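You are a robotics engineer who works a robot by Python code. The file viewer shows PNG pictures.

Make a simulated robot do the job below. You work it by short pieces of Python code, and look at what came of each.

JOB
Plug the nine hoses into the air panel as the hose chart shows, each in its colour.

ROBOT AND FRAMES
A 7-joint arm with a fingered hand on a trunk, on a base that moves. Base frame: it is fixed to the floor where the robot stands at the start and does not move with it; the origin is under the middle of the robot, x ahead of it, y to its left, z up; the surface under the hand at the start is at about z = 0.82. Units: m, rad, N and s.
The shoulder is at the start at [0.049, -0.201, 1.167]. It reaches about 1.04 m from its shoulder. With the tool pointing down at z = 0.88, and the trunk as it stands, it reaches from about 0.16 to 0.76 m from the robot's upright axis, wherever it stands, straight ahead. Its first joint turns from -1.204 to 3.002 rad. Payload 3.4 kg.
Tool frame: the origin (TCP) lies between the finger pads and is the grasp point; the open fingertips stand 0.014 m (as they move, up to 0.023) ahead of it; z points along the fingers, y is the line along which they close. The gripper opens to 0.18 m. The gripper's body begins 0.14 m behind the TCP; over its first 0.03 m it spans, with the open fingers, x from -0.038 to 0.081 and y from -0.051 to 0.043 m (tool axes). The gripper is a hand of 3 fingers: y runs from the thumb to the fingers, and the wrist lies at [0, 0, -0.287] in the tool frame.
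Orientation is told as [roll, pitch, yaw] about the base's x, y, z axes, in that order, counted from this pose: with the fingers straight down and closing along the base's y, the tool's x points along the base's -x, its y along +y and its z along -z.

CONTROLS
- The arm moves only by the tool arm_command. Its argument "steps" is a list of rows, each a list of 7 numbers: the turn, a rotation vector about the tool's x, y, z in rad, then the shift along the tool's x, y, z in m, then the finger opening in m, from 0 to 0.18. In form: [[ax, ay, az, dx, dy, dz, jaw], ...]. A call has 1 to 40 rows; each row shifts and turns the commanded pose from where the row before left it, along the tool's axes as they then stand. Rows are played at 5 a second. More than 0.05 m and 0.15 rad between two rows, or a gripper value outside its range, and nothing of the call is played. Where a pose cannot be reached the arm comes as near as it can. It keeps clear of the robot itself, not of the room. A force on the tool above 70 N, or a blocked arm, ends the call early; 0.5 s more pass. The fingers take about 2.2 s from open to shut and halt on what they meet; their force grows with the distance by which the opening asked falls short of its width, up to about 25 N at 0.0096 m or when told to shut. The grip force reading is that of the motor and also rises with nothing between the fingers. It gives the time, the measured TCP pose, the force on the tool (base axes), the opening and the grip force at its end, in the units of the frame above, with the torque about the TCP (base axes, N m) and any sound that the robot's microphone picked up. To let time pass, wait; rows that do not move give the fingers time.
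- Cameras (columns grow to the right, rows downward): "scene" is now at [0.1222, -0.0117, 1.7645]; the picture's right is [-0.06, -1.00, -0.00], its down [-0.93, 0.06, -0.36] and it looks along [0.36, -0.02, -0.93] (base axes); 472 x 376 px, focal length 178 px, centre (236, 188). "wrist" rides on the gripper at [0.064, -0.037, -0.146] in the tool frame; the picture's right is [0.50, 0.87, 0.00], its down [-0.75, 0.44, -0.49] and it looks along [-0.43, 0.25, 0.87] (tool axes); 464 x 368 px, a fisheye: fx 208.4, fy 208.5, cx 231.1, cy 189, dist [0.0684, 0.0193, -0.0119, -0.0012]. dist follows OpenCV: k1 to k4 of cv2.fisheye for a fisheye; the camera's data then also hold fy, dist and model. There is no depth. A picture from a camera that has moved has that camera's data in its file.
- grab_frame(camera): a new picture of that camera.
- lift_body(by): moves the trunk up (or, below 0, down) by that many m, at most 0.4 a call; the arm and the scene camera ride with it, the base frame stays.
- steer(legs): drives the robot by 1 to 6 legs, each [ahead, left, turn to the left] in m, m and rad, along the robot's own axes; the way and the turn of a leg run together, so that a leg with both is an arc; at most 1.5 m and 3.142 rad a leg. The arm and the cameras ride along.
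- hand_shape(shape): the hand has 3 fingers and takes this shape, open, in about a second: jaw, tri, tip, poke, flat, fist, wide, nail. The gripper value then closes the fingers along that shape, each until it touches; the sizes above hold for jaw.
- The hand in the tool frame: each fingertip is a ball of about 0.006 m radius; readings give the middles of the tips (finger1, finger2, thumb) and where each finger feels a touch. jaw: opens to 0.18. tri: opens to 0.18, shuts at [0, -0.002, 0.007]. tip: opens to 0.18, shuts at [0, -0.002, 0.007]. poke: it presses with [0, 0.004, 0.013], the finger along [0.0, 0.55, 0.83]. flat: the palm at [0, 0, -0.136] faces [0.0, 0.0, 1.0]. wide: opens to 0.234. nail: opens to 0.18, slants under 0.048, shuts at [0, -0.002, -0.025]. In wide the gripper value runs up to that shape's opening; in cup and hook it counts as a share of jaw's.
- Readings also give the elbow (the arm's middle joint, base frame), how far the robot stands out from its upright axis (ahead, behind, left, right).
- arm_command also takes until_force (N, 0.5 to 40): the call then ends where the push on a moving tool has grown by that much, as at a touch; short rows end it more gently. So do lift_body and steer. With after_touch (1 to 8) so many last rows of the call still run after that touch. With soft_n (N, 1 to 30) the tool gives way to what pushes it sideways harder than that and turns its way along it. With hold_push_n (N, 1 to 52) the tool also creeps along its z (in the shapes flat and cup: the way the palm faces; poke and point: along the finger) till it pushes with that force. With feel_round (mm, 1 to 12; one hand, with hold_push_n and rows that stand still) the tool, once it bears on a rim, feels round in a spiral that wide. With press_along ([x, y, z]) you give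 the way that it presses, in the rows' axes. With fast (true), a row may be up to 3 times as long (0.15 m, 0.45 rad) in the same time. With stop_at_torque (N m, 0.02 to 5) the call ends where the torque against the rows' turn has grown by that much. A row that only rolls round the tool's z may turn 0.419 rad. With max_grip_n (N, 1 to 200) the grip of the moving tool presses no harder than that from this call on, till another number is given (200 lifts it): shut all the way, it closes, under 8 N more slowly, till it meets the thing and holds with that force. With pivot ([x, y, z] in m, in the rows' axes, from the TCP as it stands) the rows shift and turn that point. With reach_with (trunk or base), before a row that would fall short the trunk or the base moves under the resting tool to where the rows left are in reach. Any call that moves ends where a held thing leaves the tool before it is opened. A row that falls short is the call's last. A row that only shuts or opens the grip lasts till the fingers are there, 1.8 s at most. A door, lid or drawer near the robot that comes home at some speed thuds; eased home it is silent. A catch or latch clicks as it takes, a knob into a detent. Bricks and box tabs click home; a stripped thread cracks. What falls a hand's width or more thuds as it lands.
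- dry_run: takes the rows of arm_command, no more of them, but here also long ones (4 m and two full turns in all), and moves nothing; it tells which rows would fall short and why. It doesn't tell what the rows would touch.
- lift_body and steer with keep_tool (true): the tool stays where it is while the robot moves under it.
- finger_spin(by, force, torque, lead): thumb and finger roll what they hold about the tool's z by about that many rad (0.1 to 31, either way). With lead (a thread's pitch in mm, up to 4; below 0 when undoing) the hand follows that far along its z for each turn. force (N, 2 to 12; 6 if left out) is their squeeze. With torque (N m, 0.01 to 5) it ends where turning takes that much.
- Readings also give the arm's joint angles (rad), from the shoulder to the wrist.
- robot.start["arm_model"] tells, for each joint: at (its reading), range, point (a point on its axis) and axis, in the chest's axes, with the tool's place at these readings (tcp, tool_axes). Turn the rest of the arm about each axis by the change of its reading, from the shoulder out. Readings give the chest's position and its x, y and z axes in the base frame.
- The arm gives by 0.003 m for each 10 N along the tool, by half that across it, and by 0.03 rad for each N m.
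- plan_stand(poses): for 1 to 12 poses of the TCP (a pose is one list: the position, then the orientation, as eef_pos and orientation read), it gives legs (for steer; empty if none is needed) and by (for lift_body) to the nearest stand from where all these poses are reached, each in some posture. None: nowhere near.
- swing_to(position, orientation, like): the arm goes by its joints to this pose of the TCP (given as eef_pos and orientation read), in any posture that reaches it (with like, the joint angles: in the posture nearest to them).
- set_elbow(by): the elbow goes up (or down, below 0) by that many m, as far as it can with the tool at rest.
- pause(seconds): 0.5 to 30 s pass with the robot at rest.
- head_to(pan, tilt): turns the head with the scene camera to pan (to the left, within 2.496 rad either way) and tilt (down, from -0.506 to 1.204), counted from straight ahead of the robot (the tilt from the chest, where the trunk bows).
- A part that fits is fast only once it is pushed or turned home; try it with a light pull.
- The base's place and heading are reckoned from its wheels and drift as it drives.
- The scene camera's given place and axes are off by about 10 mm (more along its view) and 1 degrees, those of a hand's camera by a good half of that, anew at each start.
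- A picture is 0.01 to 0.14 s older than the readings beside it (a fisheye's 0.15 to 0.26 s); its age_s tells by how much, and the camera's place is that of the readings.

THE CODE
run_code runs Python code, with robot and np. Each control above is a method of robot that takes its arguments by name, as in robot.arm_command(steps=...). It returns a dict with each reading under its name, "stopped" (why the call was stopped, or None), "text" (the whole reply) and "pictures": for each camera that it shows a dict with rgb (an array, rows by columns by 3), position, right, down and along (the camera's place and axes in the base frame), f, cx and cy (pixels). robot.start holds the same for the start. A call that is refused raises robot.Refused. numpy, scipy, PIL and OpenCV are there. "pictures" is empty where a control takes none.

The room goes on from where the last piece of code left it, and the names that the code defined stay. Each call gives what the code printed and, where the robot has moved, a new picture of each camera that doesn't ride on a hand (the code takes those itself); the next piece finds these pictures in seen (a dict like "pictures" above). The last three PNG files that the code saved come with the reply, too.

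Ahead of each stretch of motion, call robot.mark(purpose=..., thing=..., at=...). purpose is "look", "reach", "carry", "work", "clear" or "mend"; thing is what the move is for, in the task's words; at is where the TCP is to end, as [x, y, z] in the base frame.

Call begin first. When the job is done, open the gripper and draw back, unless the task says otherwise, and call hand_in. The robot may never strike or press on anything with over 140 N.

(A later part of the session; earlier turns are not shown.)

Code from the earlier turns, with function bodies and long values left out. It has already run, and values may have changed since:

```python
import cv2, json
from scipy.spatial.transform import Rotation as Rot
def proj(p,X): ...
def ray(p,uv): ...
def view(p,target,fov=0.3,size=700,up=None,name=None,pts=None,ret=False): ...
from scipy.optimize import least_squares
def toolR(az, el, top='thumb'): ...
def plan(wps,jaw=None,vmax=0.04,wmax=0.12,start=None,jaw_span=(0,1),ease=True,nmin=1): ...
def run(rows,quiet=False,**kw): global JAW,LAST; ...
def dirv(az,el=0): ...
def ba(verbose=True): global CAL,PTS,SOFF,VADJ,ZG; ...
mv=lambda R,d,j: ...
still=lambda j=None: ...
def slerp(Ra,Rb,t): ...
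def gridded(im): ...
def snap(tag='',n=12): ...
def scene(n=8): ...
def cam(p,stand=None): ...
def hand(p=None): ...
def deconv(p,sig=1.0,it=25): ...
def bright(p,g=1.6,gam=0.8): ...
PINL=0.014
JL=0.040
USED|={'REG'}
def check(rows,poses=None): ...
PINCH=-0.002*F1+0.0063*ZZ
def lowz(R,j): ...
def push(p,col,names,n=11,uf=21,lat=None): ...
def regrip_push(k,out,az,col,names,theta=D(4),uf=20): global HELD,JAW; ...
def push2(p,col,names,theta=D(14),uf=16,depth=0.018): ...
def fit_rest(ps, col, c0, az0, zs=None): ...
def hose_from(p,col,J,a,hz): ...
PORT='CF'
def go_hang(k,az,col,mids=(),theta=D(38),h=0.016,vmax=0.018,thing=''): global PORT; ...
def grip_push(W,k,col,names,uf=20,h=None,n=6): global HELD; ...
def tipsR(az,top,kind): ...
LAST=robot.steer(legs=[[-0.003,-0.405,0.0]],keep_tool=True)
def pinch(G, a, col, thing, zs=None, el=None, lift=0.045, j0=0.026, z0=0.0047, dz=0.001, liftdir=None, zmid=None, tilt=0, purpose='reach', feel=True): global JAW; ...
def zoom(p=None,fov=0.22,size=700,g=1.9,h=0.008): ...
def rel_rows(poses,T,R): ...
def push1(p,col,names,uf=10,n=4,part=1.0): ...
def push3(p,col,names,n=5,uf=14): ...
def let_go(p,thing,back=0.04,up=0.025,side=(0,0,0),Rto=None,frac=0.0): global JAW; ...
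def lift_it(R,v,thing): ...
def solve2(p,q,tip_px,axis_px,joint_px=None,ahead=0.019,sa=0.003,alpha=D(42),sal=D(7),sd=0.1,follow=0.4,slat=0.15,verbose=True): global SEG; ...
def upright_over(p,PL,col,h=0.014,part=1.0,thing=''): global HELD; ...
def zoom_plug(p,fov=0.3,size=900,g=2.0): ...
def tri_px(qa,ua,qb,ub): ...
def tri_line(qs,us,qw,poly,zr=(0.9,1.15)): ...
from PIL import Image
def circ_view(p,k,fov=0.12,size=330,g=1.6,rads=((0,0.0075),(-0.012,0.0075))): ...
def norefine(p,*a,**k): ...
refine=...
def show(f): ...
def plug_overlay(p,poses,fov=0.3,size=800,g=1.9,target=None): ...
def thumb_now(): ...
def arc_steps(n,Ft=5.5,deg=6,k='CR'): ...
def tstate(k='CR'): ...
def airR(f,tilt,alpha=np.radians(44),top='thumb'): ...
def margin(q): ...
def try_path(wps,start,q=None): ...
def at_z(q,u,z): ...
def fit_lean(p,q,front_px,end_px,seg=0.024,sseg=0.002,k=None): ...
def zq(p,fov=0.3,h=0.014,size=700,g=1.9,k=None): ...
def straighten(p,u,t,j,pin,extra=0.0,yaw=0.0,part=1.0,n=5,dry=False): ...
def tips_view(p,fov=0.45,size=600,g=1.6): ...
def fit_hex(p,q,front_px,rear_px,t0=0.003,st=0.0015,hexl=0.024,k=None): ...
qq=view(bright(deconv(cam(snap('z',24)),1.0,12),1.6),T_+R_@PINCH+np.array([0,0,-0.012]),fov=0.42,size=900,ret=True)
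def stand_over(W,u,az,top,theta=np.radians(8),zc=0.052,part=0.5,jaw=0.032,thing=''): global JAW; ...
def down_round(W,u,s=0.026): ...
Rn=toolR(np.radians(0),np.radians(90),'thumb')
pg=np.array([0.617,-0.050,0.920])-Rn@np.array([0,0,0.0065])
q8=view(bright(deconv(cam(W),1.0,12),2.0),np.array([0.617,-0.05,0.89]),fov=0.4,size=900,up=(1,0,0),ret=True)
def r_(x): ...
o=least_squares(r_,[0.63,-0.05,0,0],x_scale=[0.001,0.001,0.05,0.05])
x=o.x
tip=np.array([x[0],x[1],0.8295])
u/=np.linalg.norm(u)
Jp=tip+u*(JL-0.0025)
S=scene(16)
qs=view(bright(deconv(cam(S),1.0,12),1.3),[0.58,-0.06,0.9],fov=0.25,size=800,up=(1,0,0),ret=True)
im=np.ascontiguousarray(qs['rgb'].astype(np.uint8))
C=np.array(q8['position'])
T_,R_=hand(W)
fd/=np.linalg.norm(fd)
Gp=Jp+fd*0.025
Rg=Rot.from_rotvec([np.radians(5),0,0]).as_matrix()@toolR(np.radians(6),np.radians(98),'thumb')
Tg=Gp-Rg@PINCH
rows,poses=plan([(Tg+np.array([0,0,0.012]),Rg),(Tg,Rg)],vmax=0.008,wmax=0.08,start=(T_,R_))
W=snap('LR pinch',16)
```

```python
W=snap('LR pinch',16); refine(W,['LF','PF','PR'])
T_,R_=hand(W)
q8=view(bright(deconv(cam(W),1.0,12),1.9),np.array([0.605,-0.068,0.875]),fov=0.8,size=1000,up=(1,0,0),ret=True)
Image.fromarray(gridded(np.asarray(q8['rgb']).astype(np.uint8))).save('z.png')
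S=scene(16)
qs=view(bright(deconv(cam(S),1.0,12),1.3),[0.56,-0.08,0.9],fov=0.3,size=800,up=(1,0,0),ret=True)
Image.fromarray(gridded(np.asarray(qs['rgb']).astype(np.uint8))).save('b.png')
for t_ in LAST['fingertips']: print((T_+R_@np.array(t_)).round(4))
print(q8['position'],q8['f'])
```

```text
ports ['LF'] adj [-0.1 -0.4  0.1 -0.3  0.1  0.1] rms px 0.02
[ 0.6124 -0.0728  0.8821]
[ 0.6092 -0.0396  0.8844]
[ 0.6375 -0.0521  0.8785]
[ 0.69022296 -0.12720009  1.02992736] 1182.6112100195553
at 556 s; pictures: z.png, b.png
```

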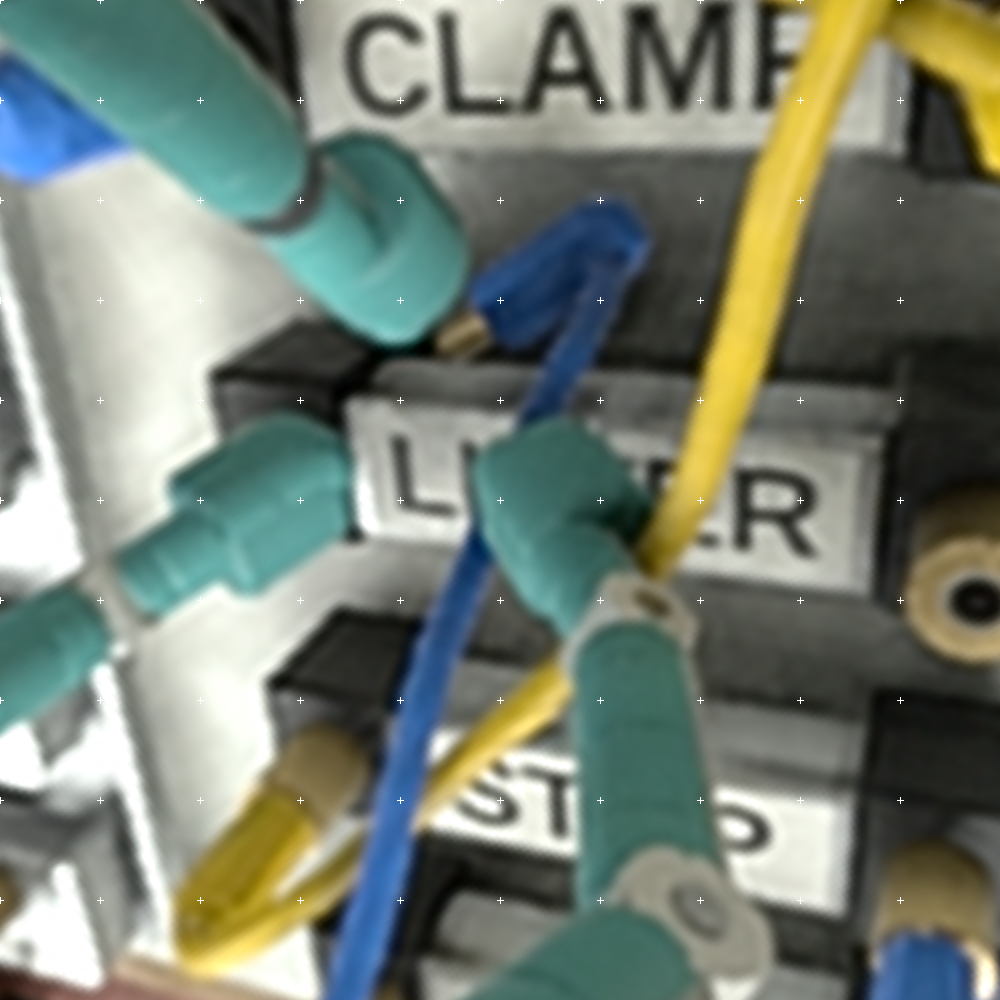

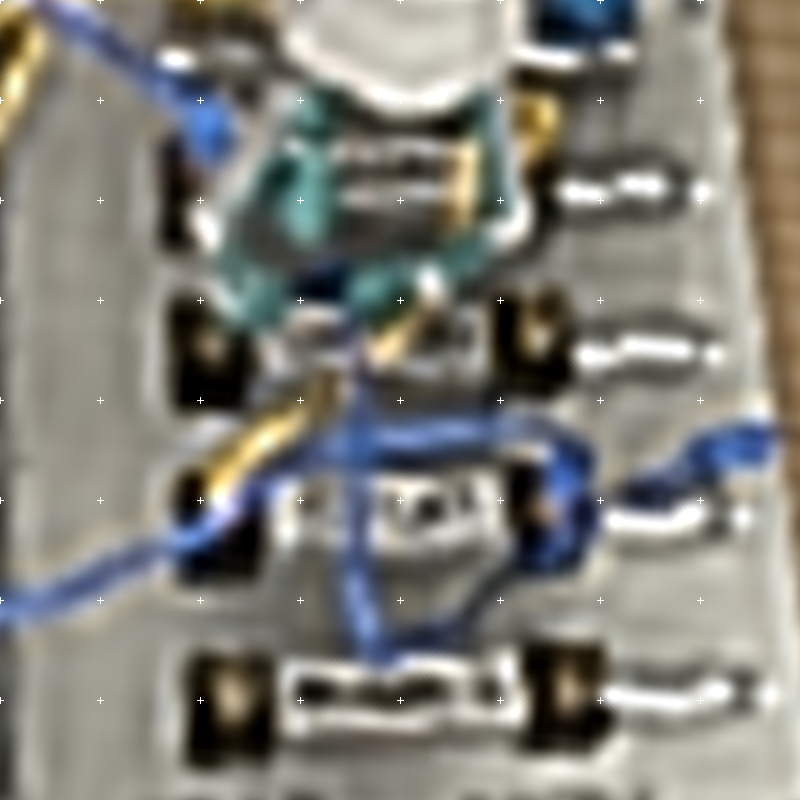

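```python
pl=[(610,240),(575,325),(540,400),(470,570),(435,670),(400,780),(350,1000)]
print('scene offset check',proj(qs,PTS['LR']-[0,0,0.006]).round(),proj(qs,PTS['LF']-[0,0,0.006]).round(),proj(qs,PTS['PR']-[0,0,0.006]).round(),proj(qs,PTS['PF']-[0,0,0.006]).round())
for u_ in [(355,325),(356,350),(358,380),(358,410)]: print(u_,tri_line(qs,u_,q8,pl,zr=(0.83,1.05)),tri_line(qs,(u_[0]+10,u_[1]),q8,pl,zr=(0.83,1.05)))
tp=at_z(q8,(447,345),0.8295); print('tip',tp.round(4))
C=np.array(q8['position']); dj=ray(q8,(608,238)); dj/=np.linalg.norm(dj)
b=dj@(C-tp); c_=(C-tp)@(C-tp)-0.0375**2
for sg in (-1,1):
    s_=-b+sg*np.sqrt(max(b*b-c_,0)); print('joint',(C+dj*s_).round(4))
```

```text
scene offset check [226. 318.] [547. 316.] [242. 679.] [581. 670.]
(355, 325) (array([ 0.595, -0.066,  0.884]), np.float64(1.2)) (array([ 0.587, -0.067,  0.901]), np.float64(1.2))
(356, 350) (array([ 0.578, -0.064,  0.9  ]), np.float64(0.8)) (array([ 0.573, -0.066,  0.913]), np.float64(0.5))
(358, 380) (array([ 0.562, -0.063,  0.913]), np.float64(1.0)) (array([ 0.558, -0.066,  0.922]), np.float64(2.6))
(358, 410) (array([ 0.548, -0.062,  0.92 ]), np.float64(1.0)) (array([ 0.546, -0.065,  0.925]), np.float64(10.7))
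tip [ 0.6119 -0.0396  0.8295]
joint [ 0.6339 -0.0691  0.8224]
joint [ 0.6306 -0.0656  0.81  ]
at 556 s; pictures: none, as the robot has not moved
```

```python
T_,R_=hand(W)
fexp=np.array([0.78,0.10,-0.61])
Rn=airR(fexp,np.radians(35),np.radians(52)); print(Rn.round(2))
pn=np.array([0.596,-0.034,0.965])
wps=[(T_+np.array([0,0,0.02]),R_),(np.array([0.61,-0.045,0.94]),slerp(R_,Rn,0.5)),(pn,Rn)]
rows,poses=plan(wps,jaw=0.034,vmax=0.012,wmax=0.11,start=(T_,R_))
if check(rows,poses):
    robot.mark(purpose='mend',thing='blue hose at LIFTER REAR',at=[0.6,-0.05,0.925])
    run(rows+[still(0.034)]*4,quiet=True); JAW=0.034
    print(LAST['stopped'],LAST.get('mean force'),LAST['joint angles'],LAST.get('heard'))
def two_views(tgt,fov=0.7,sfov=0.3,names=('LR','LF','PF','PR','2B','2A')):
    global W,q8,qs
    W=snap('view',16); refine(W,[n for n in names if n not in USED])
    q8=view(bright(deconv(cam(W),1.0,12),1.8),np.array(tgt),fov=fov,size=1000,up=(1,0,0),ret=True)
    Image.fromarray(gridded(np.asarray(q8['rgb']).astype(np.uint8))).save('z.png')
    S=scene(16)
    qs=view(bright(deconv(cam(S),1.0,12),1.3),np.array(tgt),fov=sfov,size=800,up=(1,0,0),ret=True)
    Image.fromarray(gridded(np.asarray(qs['rgb']).astype(np.uint8))).save('b.png')
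two_views([0.59,-0.06,0.90])
```

```text
[[ 0.45 -0.88  0.15]
 [-0.77 -0.47 -0.44]
 [ 0.45  0.08 -0.89]]
11 every row is in reach | model: end [ 2.13  0.29 -1.97  1.71 -1.43  1.68  0.78] err 0.0000
None [0.11, 0.03, 0.13] [2.302, 0.206, -2.171, 1.724, -1.267, 1.492, 0.749] None
ports ['LR', 'PR', '2B'] adj [-0.  -0.1 -0.4 -0.3 -0.2 -1.1] rms px 0.16
at 559 s; pictures: scene, z.png, b.png
```

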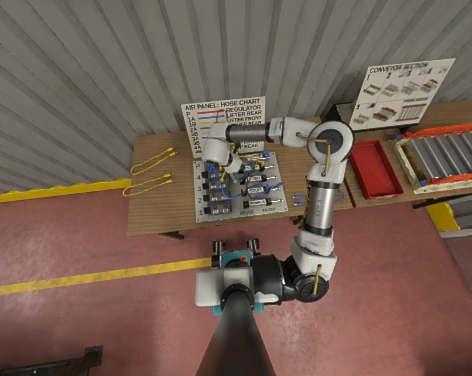

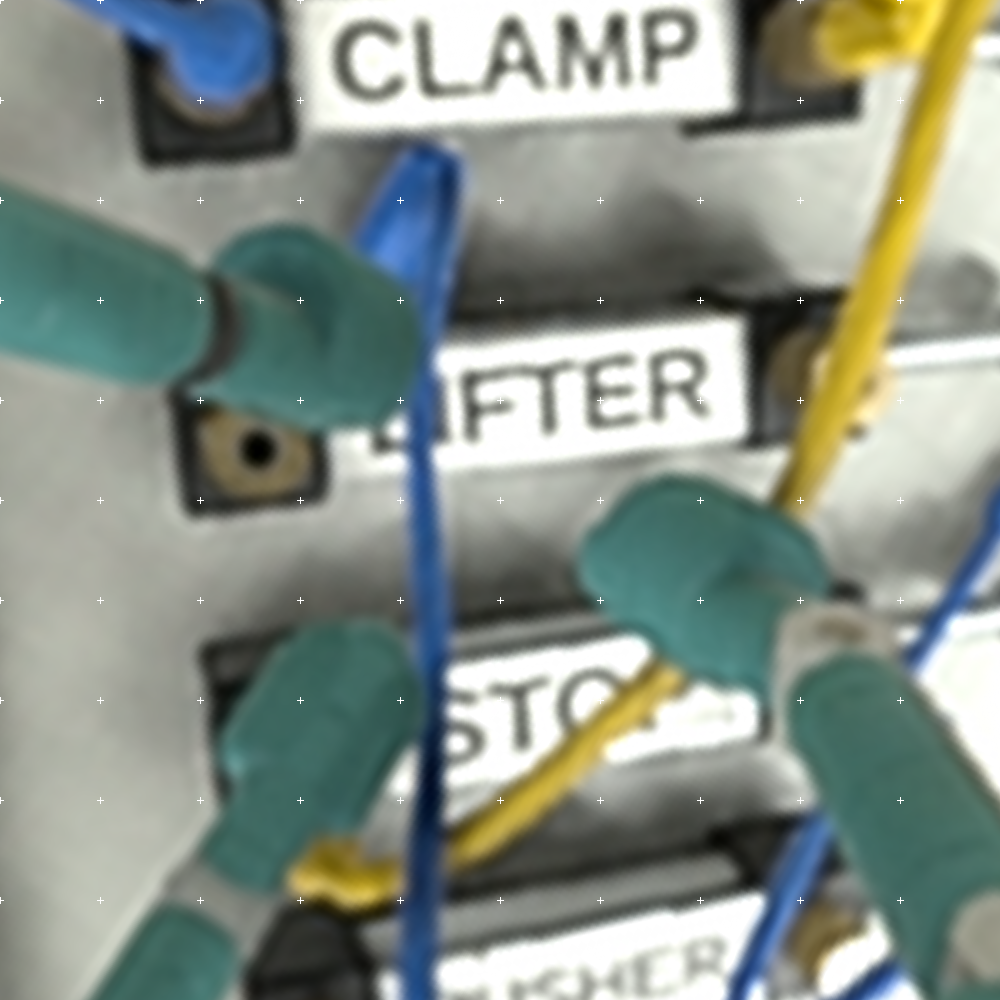

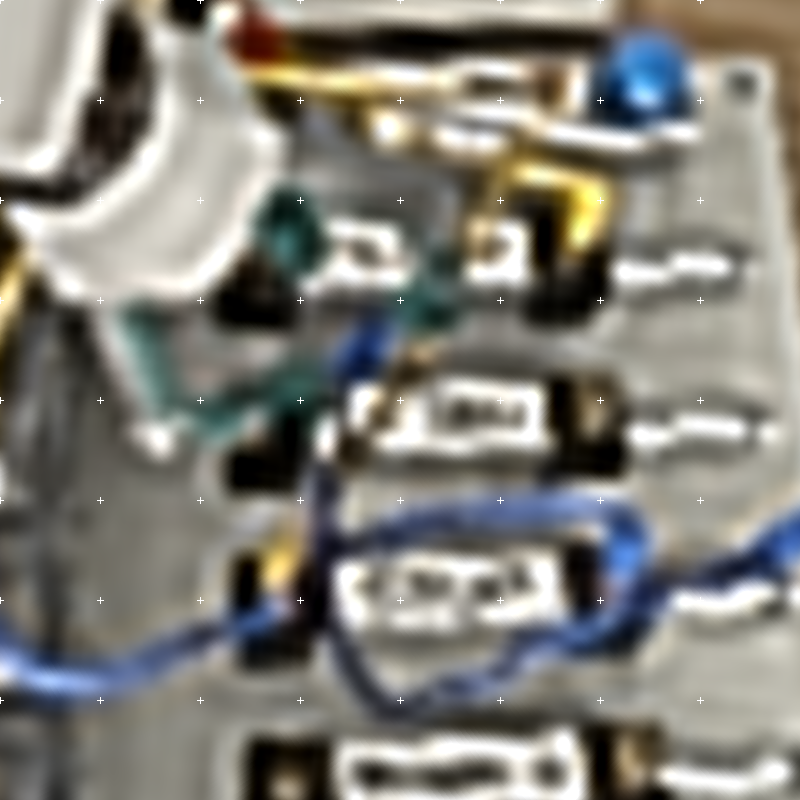

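```python
Wp,qp=W,q8
T_,R_=hand(W)
Rn=Rot.from_rotvec([np.radians(6),0,0]).as_matrix()@toolR(np.radians(-4),np.radians(92),'thumb')
pn=np.array([0.607,-0.046,0.935])
rows,poses=plan([(pn,Rn)],jaw=0.036,vmax=0.01,wmax=0.11,start=(T_,R_))
if check(rows,poses):
    robot.mark(purpose='mend',thing='blue hose at LIFTER REAR',at=[0.607,-0.046,0.903])
    run(rows+[still(0.036)]*3,quiet=True); JAW=0.036
    print(LAST['stopped'],LAST.get('mean force'),LAST['joint angles'],LAST.get('heard'))
two_views([0.60,-0.05,0.89],fov=0.6)
T_,R_=hand(W)
for t_ in LAST['fingertips']: print((T_+R_@np.array(t_)).round(4))
```

```text
10 every row is in reach | model: end [ 1.91  0.72 -1.78  1.72 -1.31  1.43  1.03] err 0.0000
None [0.39, -0.05, 0.69] [2.183, 0.642, -2.154, 1.747, -1.1, 1.203, 0.956] None
ports ['LR', 'LF', 'PF', 'PR'] adj [ 0.3 -0.3 -0.2 -0.4  0.  -0.5] rms px 0.38
[ 0.5933 -0.066   0.9262]
[ 0.5968 -0.0237  0.9301]
[ 0.6316 -0.0471  0.9271]
at 562 s; pictures: scene, z.png, b.png
```

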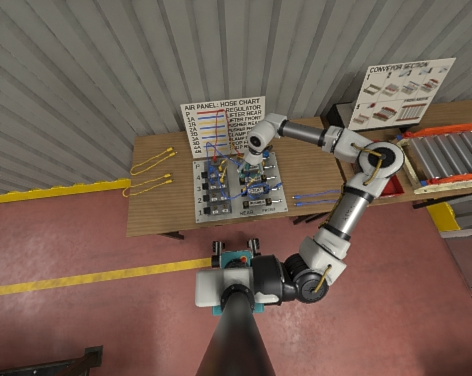

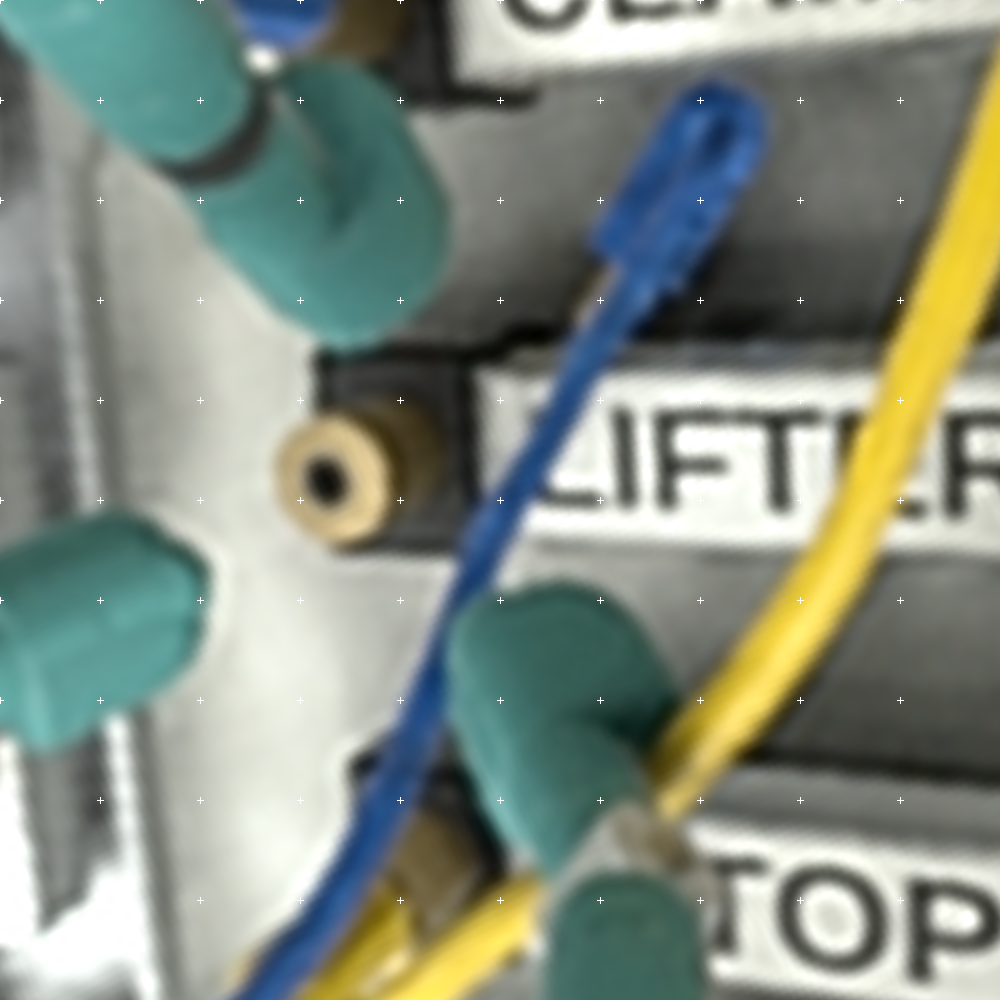

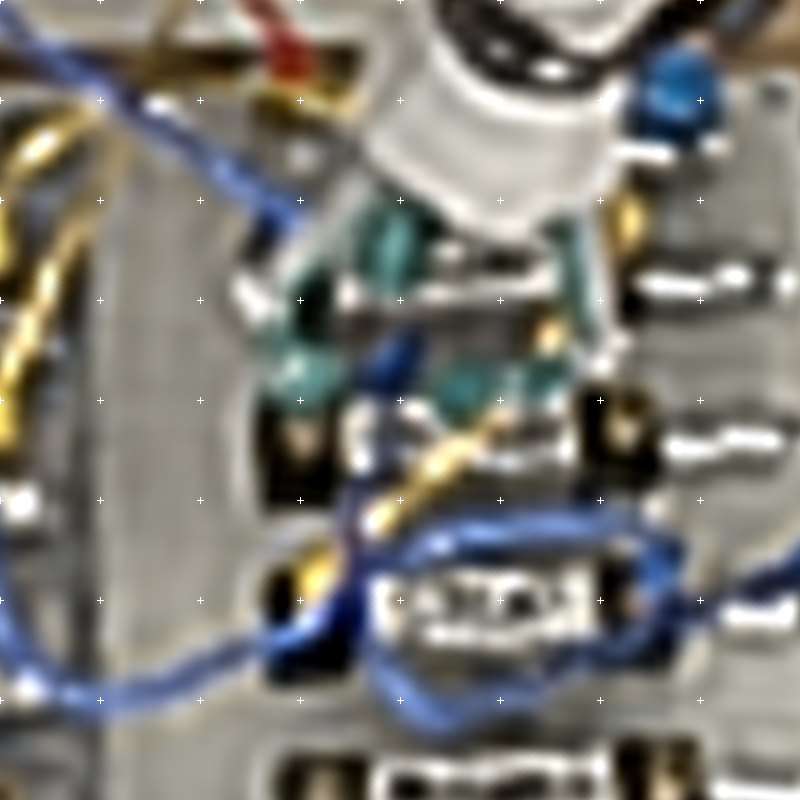

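```python
plp=[(440,165),(437,240),(428,320),(420,450),(424,530),(428,600),(430,750),(420,900),(418,1000)]
HP=[]
for u_ in [(720,135),(660,260),(600,350),(540,455),(490,540),(445,650),(400,770),(350,875),(265,990)]:
    X,e_=tri_line(q8,u_,qp,plp,zr=(0.82,1.0)); print(u_,X,e_); HP.append(X)
print(tri_px(q8,(720,130),qp,(437,170)))
```

```text
(720, 135) [ 0.646 -0.063  0.838] 0.8
(660, 260) [ 0.629 -0.059  0.852] 1.1
(600, 350) [ 0.617 -0.055  0.865] 0.7
(540, 455) [ 0.604 -0.051  0.878] 0.8
(490, 540) [ 0.594 -0.048  0.889] 1.2
(445, 650) [ 0.582 -0.046  0.899] 1.7
(400, 770) [ 0.569 -0.045  0.909] 1.1
(350, 875) [ 0.558 -0.043  0.919] 2.5
(265, 990) [ 0.55  -0.039  0.934] 2.5
(array([ 0.64772035, -0.06289118,  0.83742858]), np.float64(0.0013479880508767415))
at 562 s; pictures: none, as the robot has not moved
```

```python
Gp=np.array([0.5915,-0.0475,0.891])
Rg=Rot.from_rotvec(dirv(np.radians(-14))*np.radians(8)).as_matrix()@toolR(np.radians(-14),np.radians(90),'thumb')
Tg=Gp-Rg@PINCH
rows,poses=plan([(Tg+np.array([0,0,0.016]),Rg),(Tg,Rg)],vmax=0.01,wmax=0.08,start=(T_,R_))
for r in rows: r[6]=0.032
if check(rows,poses):
    robot.mark(purpose='mend',thing='blue hose at LIFTER REAR',at=[float(x) for x in Tg])
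    run(rows+[still(0.032)]*2,quiet=True); JAW=0.032
    print(LAST['stopped'],LAST.get('mean force'),LAST.get('touch'),LAST['eef_pos'],Tg.round(4))
W=snap('LR pinch',16); refine(W,['LF','PF','PR'])
Image.fromarray(tips_view(W,fov=0.6,size=900,g=1.9)).save('a.png')
```

```text
7 every row is in reach | model: end [ 1.87  0.78 -1.8   1.85 -1.41  1.32  1.27] err 0.0000
None [1.02, -0.35, 1.15] None [0.5932, -0.0472, 0.8968] [ 0.5932 -0.0488  0.8972]
ports ['LF', 'PF'] adj [-0.4 -0.8  1.4 -0.5  0.9  0.2] rms px 0.07
at 564 s; pictures: scene, a.png
```

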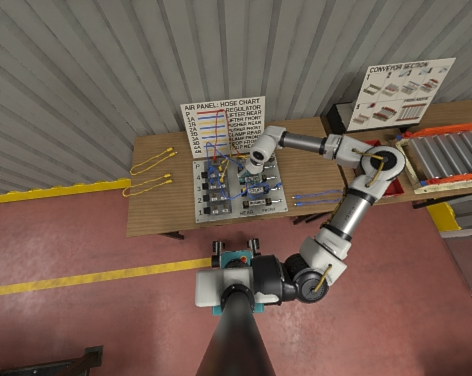

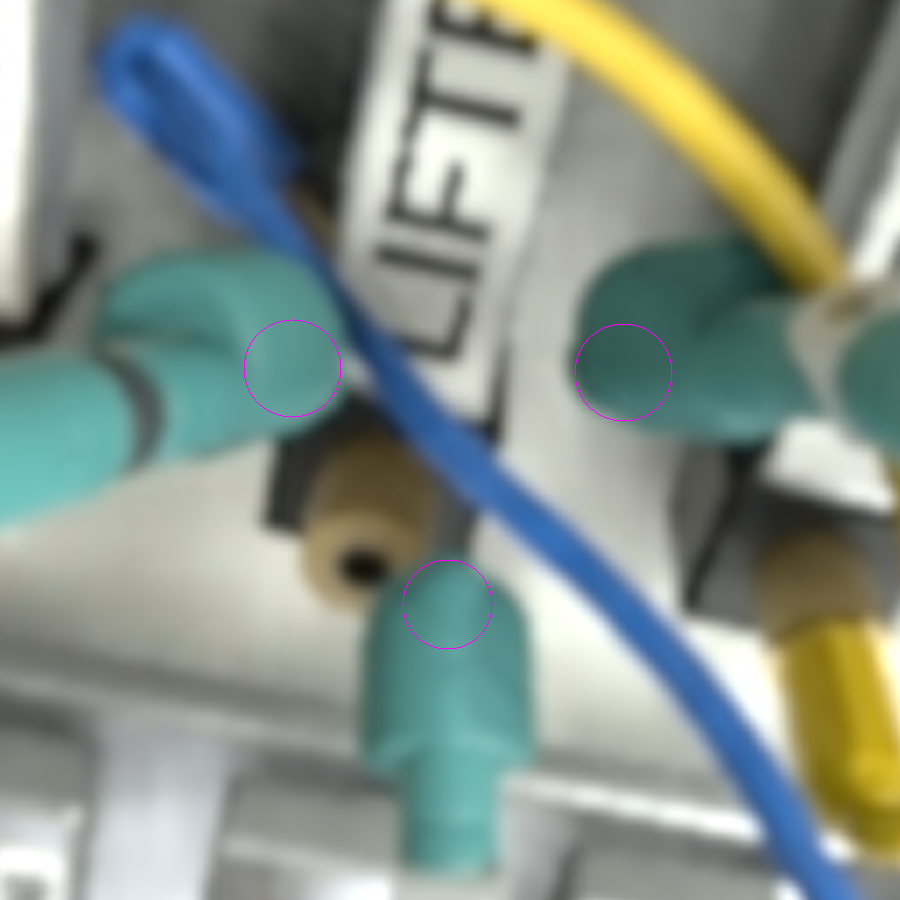

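```python
run([still(0.024),still(0.017),still(0.011),still(0.007),still(0.003),still(0.003)],quiet=True)
print(LAST['stopped'],LAST['gripper_width'],LAST['grasp_force'],LAST['contact_force'],LAST['fingertips'],JAW)
if LAST['grasp_force']>9 and LAST['gripper_width']>0.005:
    T_,R_=hand(W); jT=R_.T@(np.array([0.647,-0.063,0.837])-T_)
    Rn=Rot.from_rotvec([0,0,np.radians(44)]).as_matrix()@Rot.from_rotvec(dirv(np.radians(-14))*np.radians(-6)).as_matrix()@R_
    jt=PTS['LR']+np.array([0,0,JL+0.03]); pn=jt-Rn@jT
    print(pn)
    wps=[(T_+np.array([-0.003,0,0.035]),R_),(T_+np.array([-0.012,0,0.085]),slerp(R_,Rn,0.2)),(pn+np.array([0.008,0,0.002]),slerp(R_,Rn,0.8)),(pn,Rn)]
    rows,poses=plan(wps,vmax=0.012,wmax=0.07,start=(T_,R_))
    if check(rows,poses):
        robot.mark(purpose='carry',thing='blue hose to LIFTER REAR',at=[float(x) for x in pn])
        run(rows+[still()]*4,quiet=True); print(LAST['stopped'],LAST['gripper_width'],LAST['grasp_force'],LAST['mean force'],LAST.get('heard'))
two_views([0.585,-0.03,0.92],fov=0.6)
```

```text
None 0.0146 25.3 [0.0, -1.0, 0.3] [[0.0059, 0.0016, 0.0036], [-0.0055, 0.0039, 0.0037], [0.0006, -0.0071, 0.0032]] 0.003
[ 0.5457127  -0.04147291  1.01367989]
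19 every row is in reach | model: end [ 2.05  0.71 -1.7   1.86 -1.23  1.59  0.62] err 0.0000
None 0.0145 25.0 [0.17, -0.04, -0.35] None
ports ['LR', 'LF', 'PF'] adj [ 0.3 -0.6  0.1 -1.  -0.2  0.2] rms px 0.09
at 570 s; pictures: scene, z.png, b.png
```

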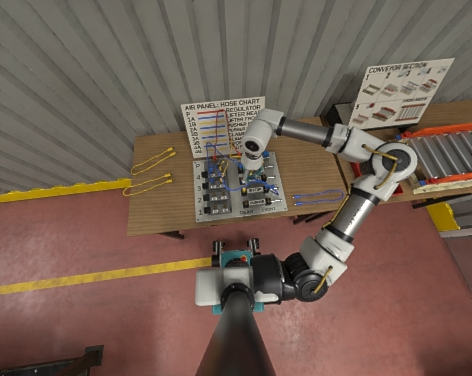

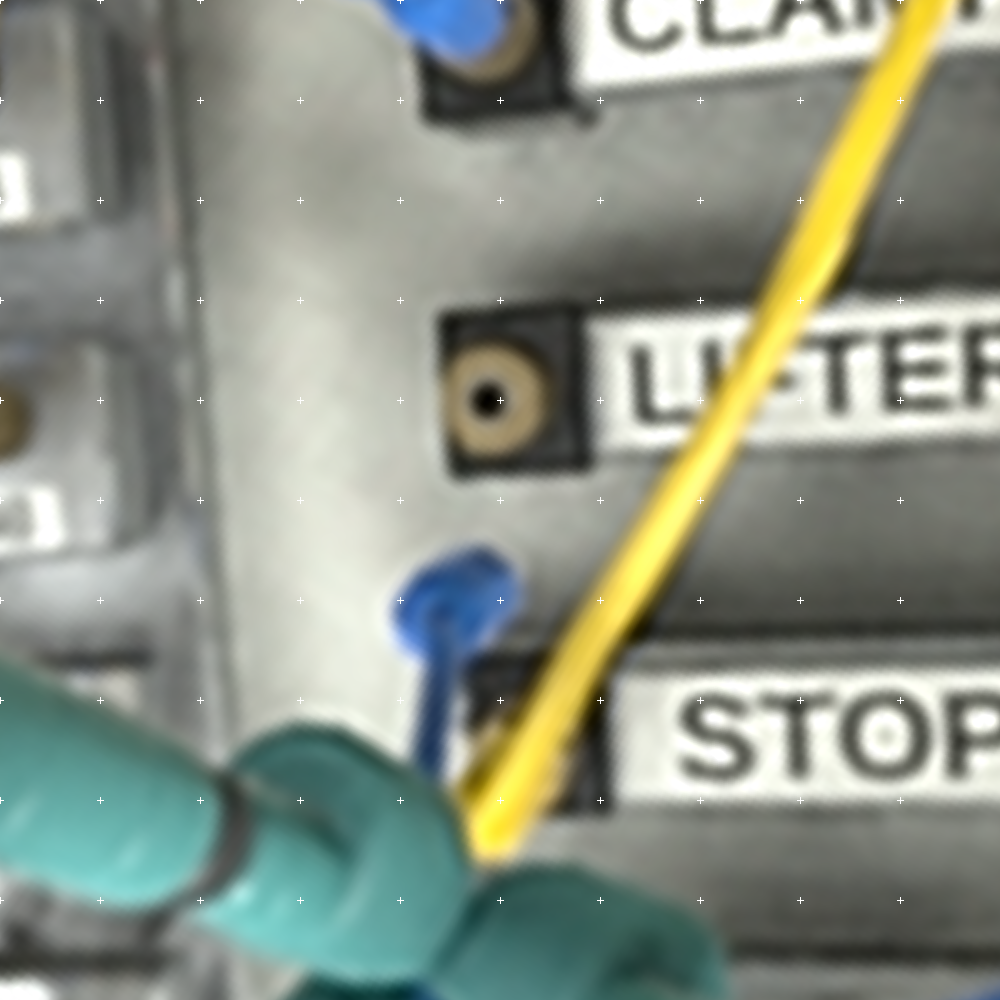

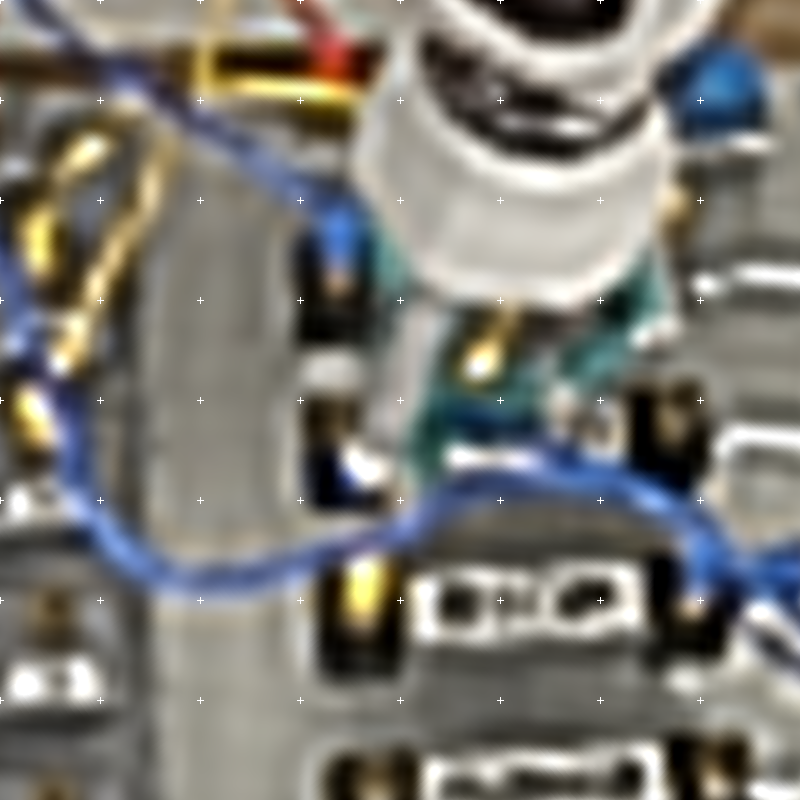

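```python
def plug_zoom(tgt,fov=0.2,size=800,g=2.2):
    global W,qq
    W=snap('view',24); refine(W,[n for n in ('LR','LF','PF','PR','2B','2A','1A','1B') if n not in USED])
    qq=view(bright(deconv(cam(W),1.0,12),g),np.array(tgt),fov=fov,size=size,up=(1,0,0),ret=True)
    Image.fromarray(gridded(np.asarray(qq['rgb']).astype(np.uint8))).save('z.png')
    X=np.array(tgt); print('cam',np.round(qq['position'],4),'f',round(qq['f']),'hole',proj(qq,PTS[PORT]).round(),'per mm',[(proj(qq,X+0.001*e)-proj(qq,X)).round(1).tolist() for e in np.eye(3)])
T_,R_=hand(W); pin=T_+R_@PINCH
def ray_sphere(q,px,c,r,far=True):
    C=np.array(q['position']); d=ray(q,px); d/=np.linalg.norm(d); b=d@(C-c); c_=(C-c)@(C-c)-r*r
    return C+d*(-b+(1 if far else -1)*np.sqrt(max(b*b-c_,0)))
for L in (0.072,0.076,0.08): print(L,ray_sphere(q8,(440,612),pin,L).round(4))
Jp=ray_sphere(q8,(440,612),pin,0.076)
plug_zoom(Jp-[0,0,0.012])
Image.fromarray(np.clip(np.asarray(bright(W,1.4)['rgb']),0,255).astype(np.uint8)).resize((1160,920),Image.LANCZOS).save('w.png')
```

```text
0.072 [ 0.5712 -0.0256  0.9406]
0.076 [ 0.5702 -0.0244  0.9361]
0.08 [ 0.5693 -0.0233  0.9317]
ports ['LR', 'LF', 'PF', '1B'] adj [ 0.3 -0.6 -0.  -1.3 -0.3  0.2] rms px 0.09
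cam [ 0.618  -0.0834  1.1633] f 3987 hole [474. -89.] per mm [[0.0, -15.6], [-15.4, -0.7], [-3.8, 2.9]]
at 570 s; pictures: z.png, w.png
```

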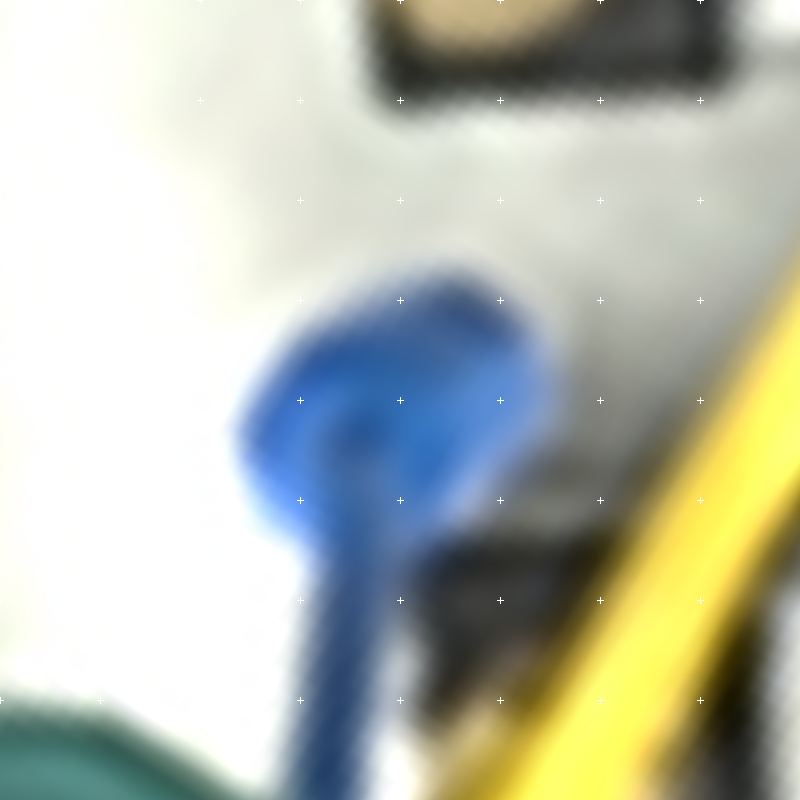

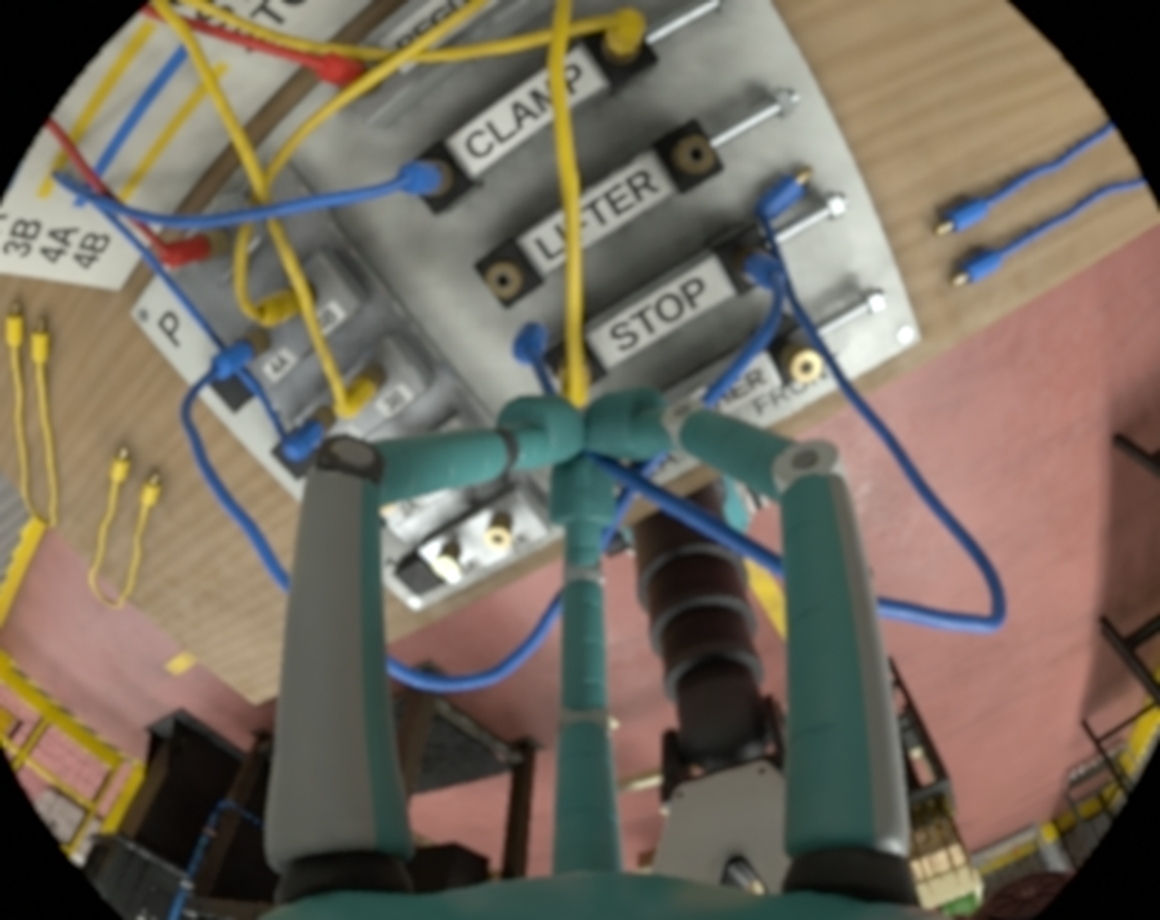

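```python
Jp=ray_sphere(qq,(353,442),pin,0.0775); print(Jp)
T_,R_=hand(W)
d=PTS['LR']+np.array([0,0,JL+0.008])-Jp; print(d)
rows,poses=plan([(T_+d,R_)],vmax=0.006,start=(T_,R_))
run(rows+[still()]*5,quiet=True); print(LAST['stopped'],LAST['mean force'])
plug_zoom(PTS['LR']+[0,0,0.02],fov=0.2)
T_,R_=hand(W); pin=T_+R_@PINCH
im=np.ascontiguousarray(qq['rgb'].astype(np.uint8))
for h in (0.008+PINL,0.008+PINL+0.024):
    for a_ in np.linspace(0,2*np.pi,24):
        uu=proj(qq,PTS['LR']+np.array([0.0075*np.cos(a_),0.0075*np.sin(a_),h])); cv2.circle(im,(int(uu[0]),int(uu[1])),2,(255,0,0),-1)
Image.fromarray(gridded(im)).save('z.png')
```

```text
[ 0.5695305  -0.02403373  0.93428414]
[ 0.02837444  0.00445308 -0.00404574]
None [-0.34, -0.01, -0.45]
ports ['LR', 'LF', 'PF', '2B', '2A', '1B'] adj [ 0.7 -0.5  0.5 -0.8 -0.4 -0.1] rms px 0.11
cam [ 0.6463 -0.0794  1.1593] f 3987 hole [463. 351.] per mm [[0.0, -14.6], [-14.5, -0.6], [-3.4, 2.6]]
at 573 s; pictures: scene, z.png
```

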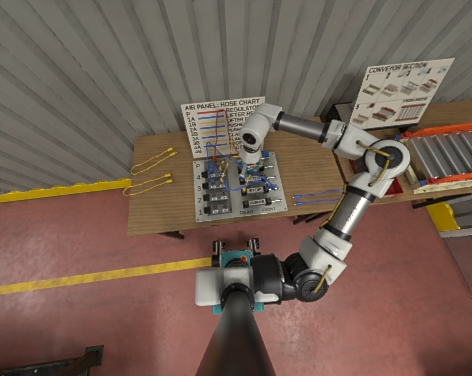

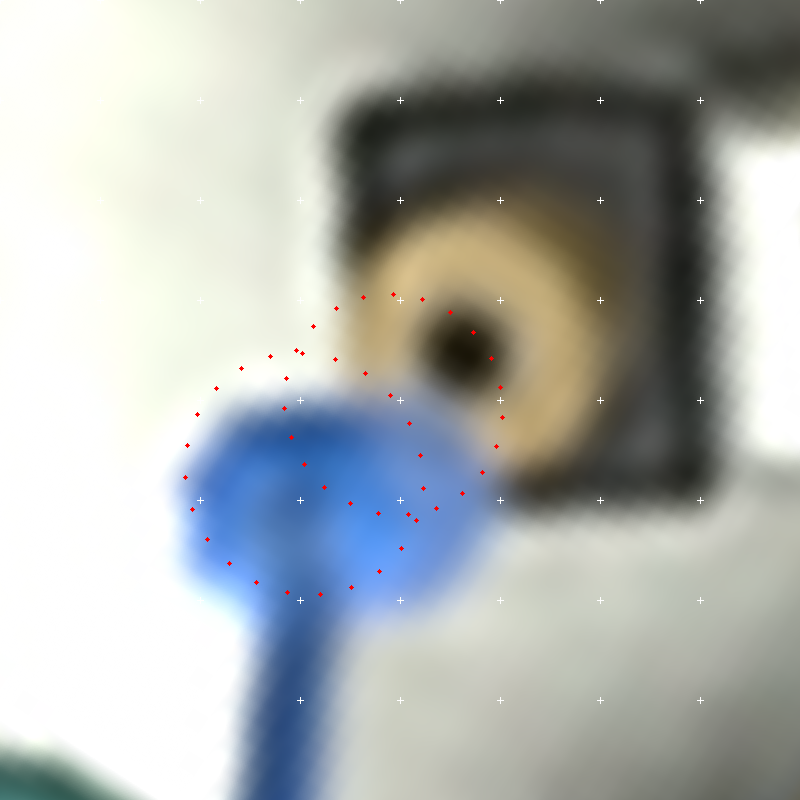

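```python
def hole_overlay(hts,k=None):
    k=k or PORT
    im=np.ascontiguousarray(qq['rgb'].astype(np.uint8))
    for h in hts:
        for a_ in np.linspace(0,2*np.pi,24):
            uu=proj(qq,PTS[k]+np.array([0.0075*np.cos(a_),0.0075*np.sin(a_),h])); cv2.circle(im,(int(uu[0]),int(uu[1])),2,(255,0,0),-1)
    Image.fromarray(gridded(im)).save('z.png')
plug_zoom(PTS['LR']+[0,0,0.02],fov=0.2,g=1.8)
hole_overlay((0.008+PINL,0.008+PINL+0.024))
S=scene(24)
qs=view(bright(deconv(cam(S),1.0,12),1.5),PTS['LR']+[0,0,0.02],fov=0.14,size=700,up=(1,0,0),ret=True)
im=np.ascontiguousarray(qs['rgb'].astype(np.uint8))
for h in (0,0.022,0.046):
    uu=proj(qs,PTS['LR']+[0,0,h]); cv2.circle(im,(int(uu[0]),int(uu[1])),4,(255,0,0),-1)
Image.fromarray(im).save('b.png')
```

```text
ports ['LR', 'LF', 'PF', '2B', '2A', '1B'] adj [ 0.7 -0.5  0.5 -0.8 -0.4 -0.1] rms px 0.11
cam [ 0.6463 -0.0794  1.1593] f 3987 hole [463. 351.] per mm [[0.0, -14.6], [-14.5, -0.6], [-3.4, 2.6]]
at 573 s; pictures: z.png, b.png
```

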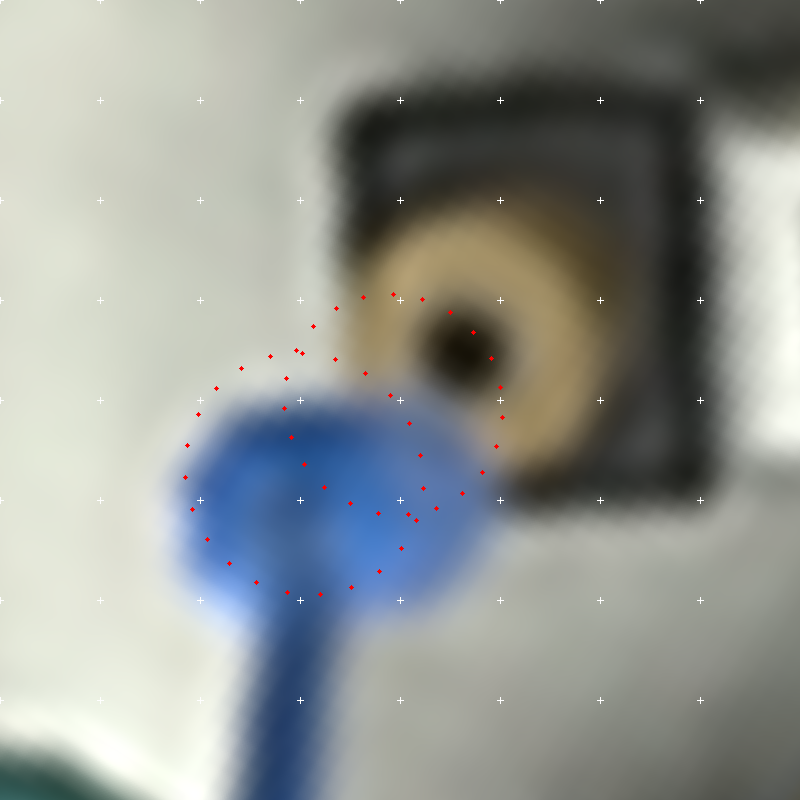

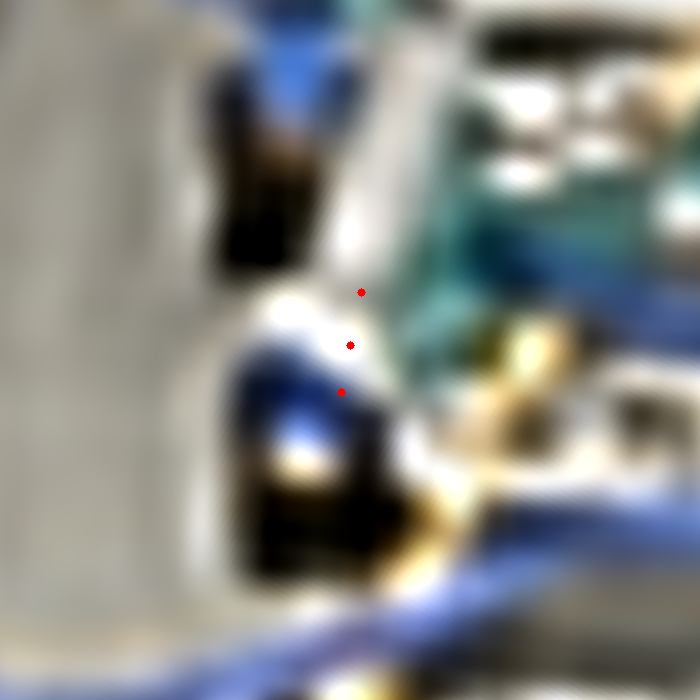

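```python
def top_edge(p):
    T_,R_=hand(p)
    q=view(cam(p),T_+REL,fov=0.2,size=400,up=(1,0,0),ret=True); im=q['rgb'].astype(float)
    m=(im[...,2]>1.25*im[...,0]+4)
    ys,xs=np.nonzero(m[:330]); return np.percentile(ys,0.7),q
T_,R_=hand(W); REL=PTS['LR']+[0,0,0.02]-T_
e0,q_=top_edge(W); ims=[q_['rgb']]; print(e0)
for i in range(4):
    run([mv(R_,np.array([0,0,0.004]),JAW)]+[still()]*3,quiet=True)
    W=snap('lift',10); refine(W,['LF','PF','2B','2A','1B'],verbose=False); e_,q_=top_edge(W); ims.append(q_['rgb']); print(i,e_,LAST['eef_pos'])
    if e_<e0-22: break
Image.fromarray(np.clip(np.hstack(ims).astype(float)*1.5,0,255).astype(np.uint8)).save('b.png')
plug_zoom(PTS['LR']+[0,0,0.02],fov=0.2,g=1.8)
hole_overlay((0.003+PINL,0.003+PINL+0.024))
```

```text
203.0
0 175.0 [0.5733, -0.0365, 1.0125]
ports ['LF', 'PF', '2B', '2A', '1B'] adj [ 0.1 -0.4 -0.7 -1.2 -0.4  0.6] rms px 0.11
cam [ 0.6463 -0.0795  1.1636] f 3987 hole [461. 353.] per mm [[0.0, -14.4], [-14.2, -0.6], [-3.3, 2.5]]
at 574 s; pictures: scene, b.png, z.png
```

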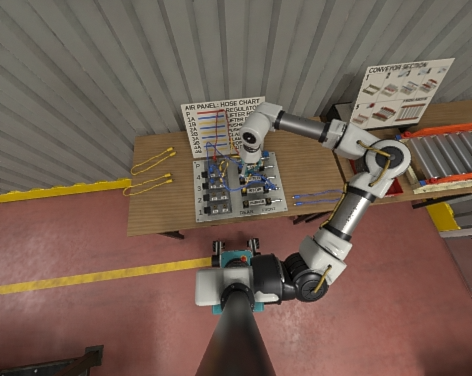

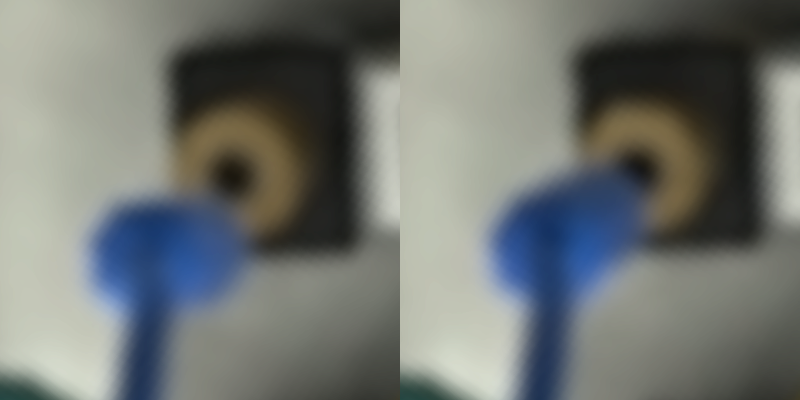

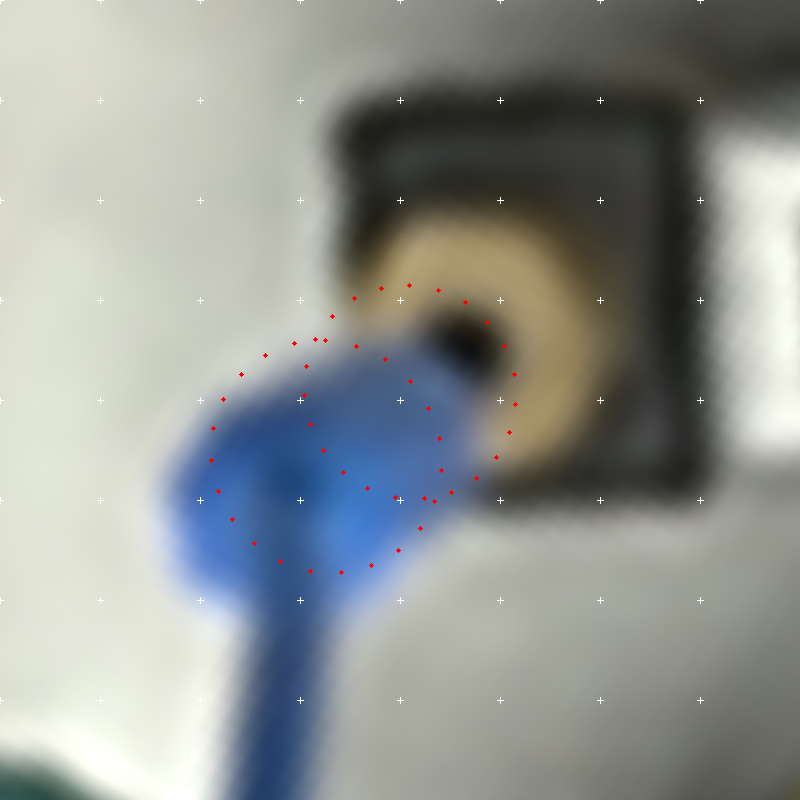

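```python
T_,R_=hand(W)
run([mv(R_,np.array([0.0017,-0.0013,0.0007]),JAW),mv(R_,np.array([0.0015,-0.0012,0.0003]),JAW)]+[still()]*4,quiet=True)
plug_zoom(PTS['LR']+[0,0,0.02],fov=0.2,g=1.8)
hole_overlay((0.004+PINL,0.004+PINL+0.024))
```

```text
ports ['LF', 'PF', '2B', '2A', '1B'] adj [ 0.1 -0.3 -0.5 -1.2 -0.3  0.3] rms px 0.11
cam [ 0.6497 -0.0813  1.1642] f 3987 hole [462. 350.] per mm [[0.0, -14.3], [-14.1, -0.6], [-3.3, 2.7]]
at 575 s; pictures: scene, z.png
```

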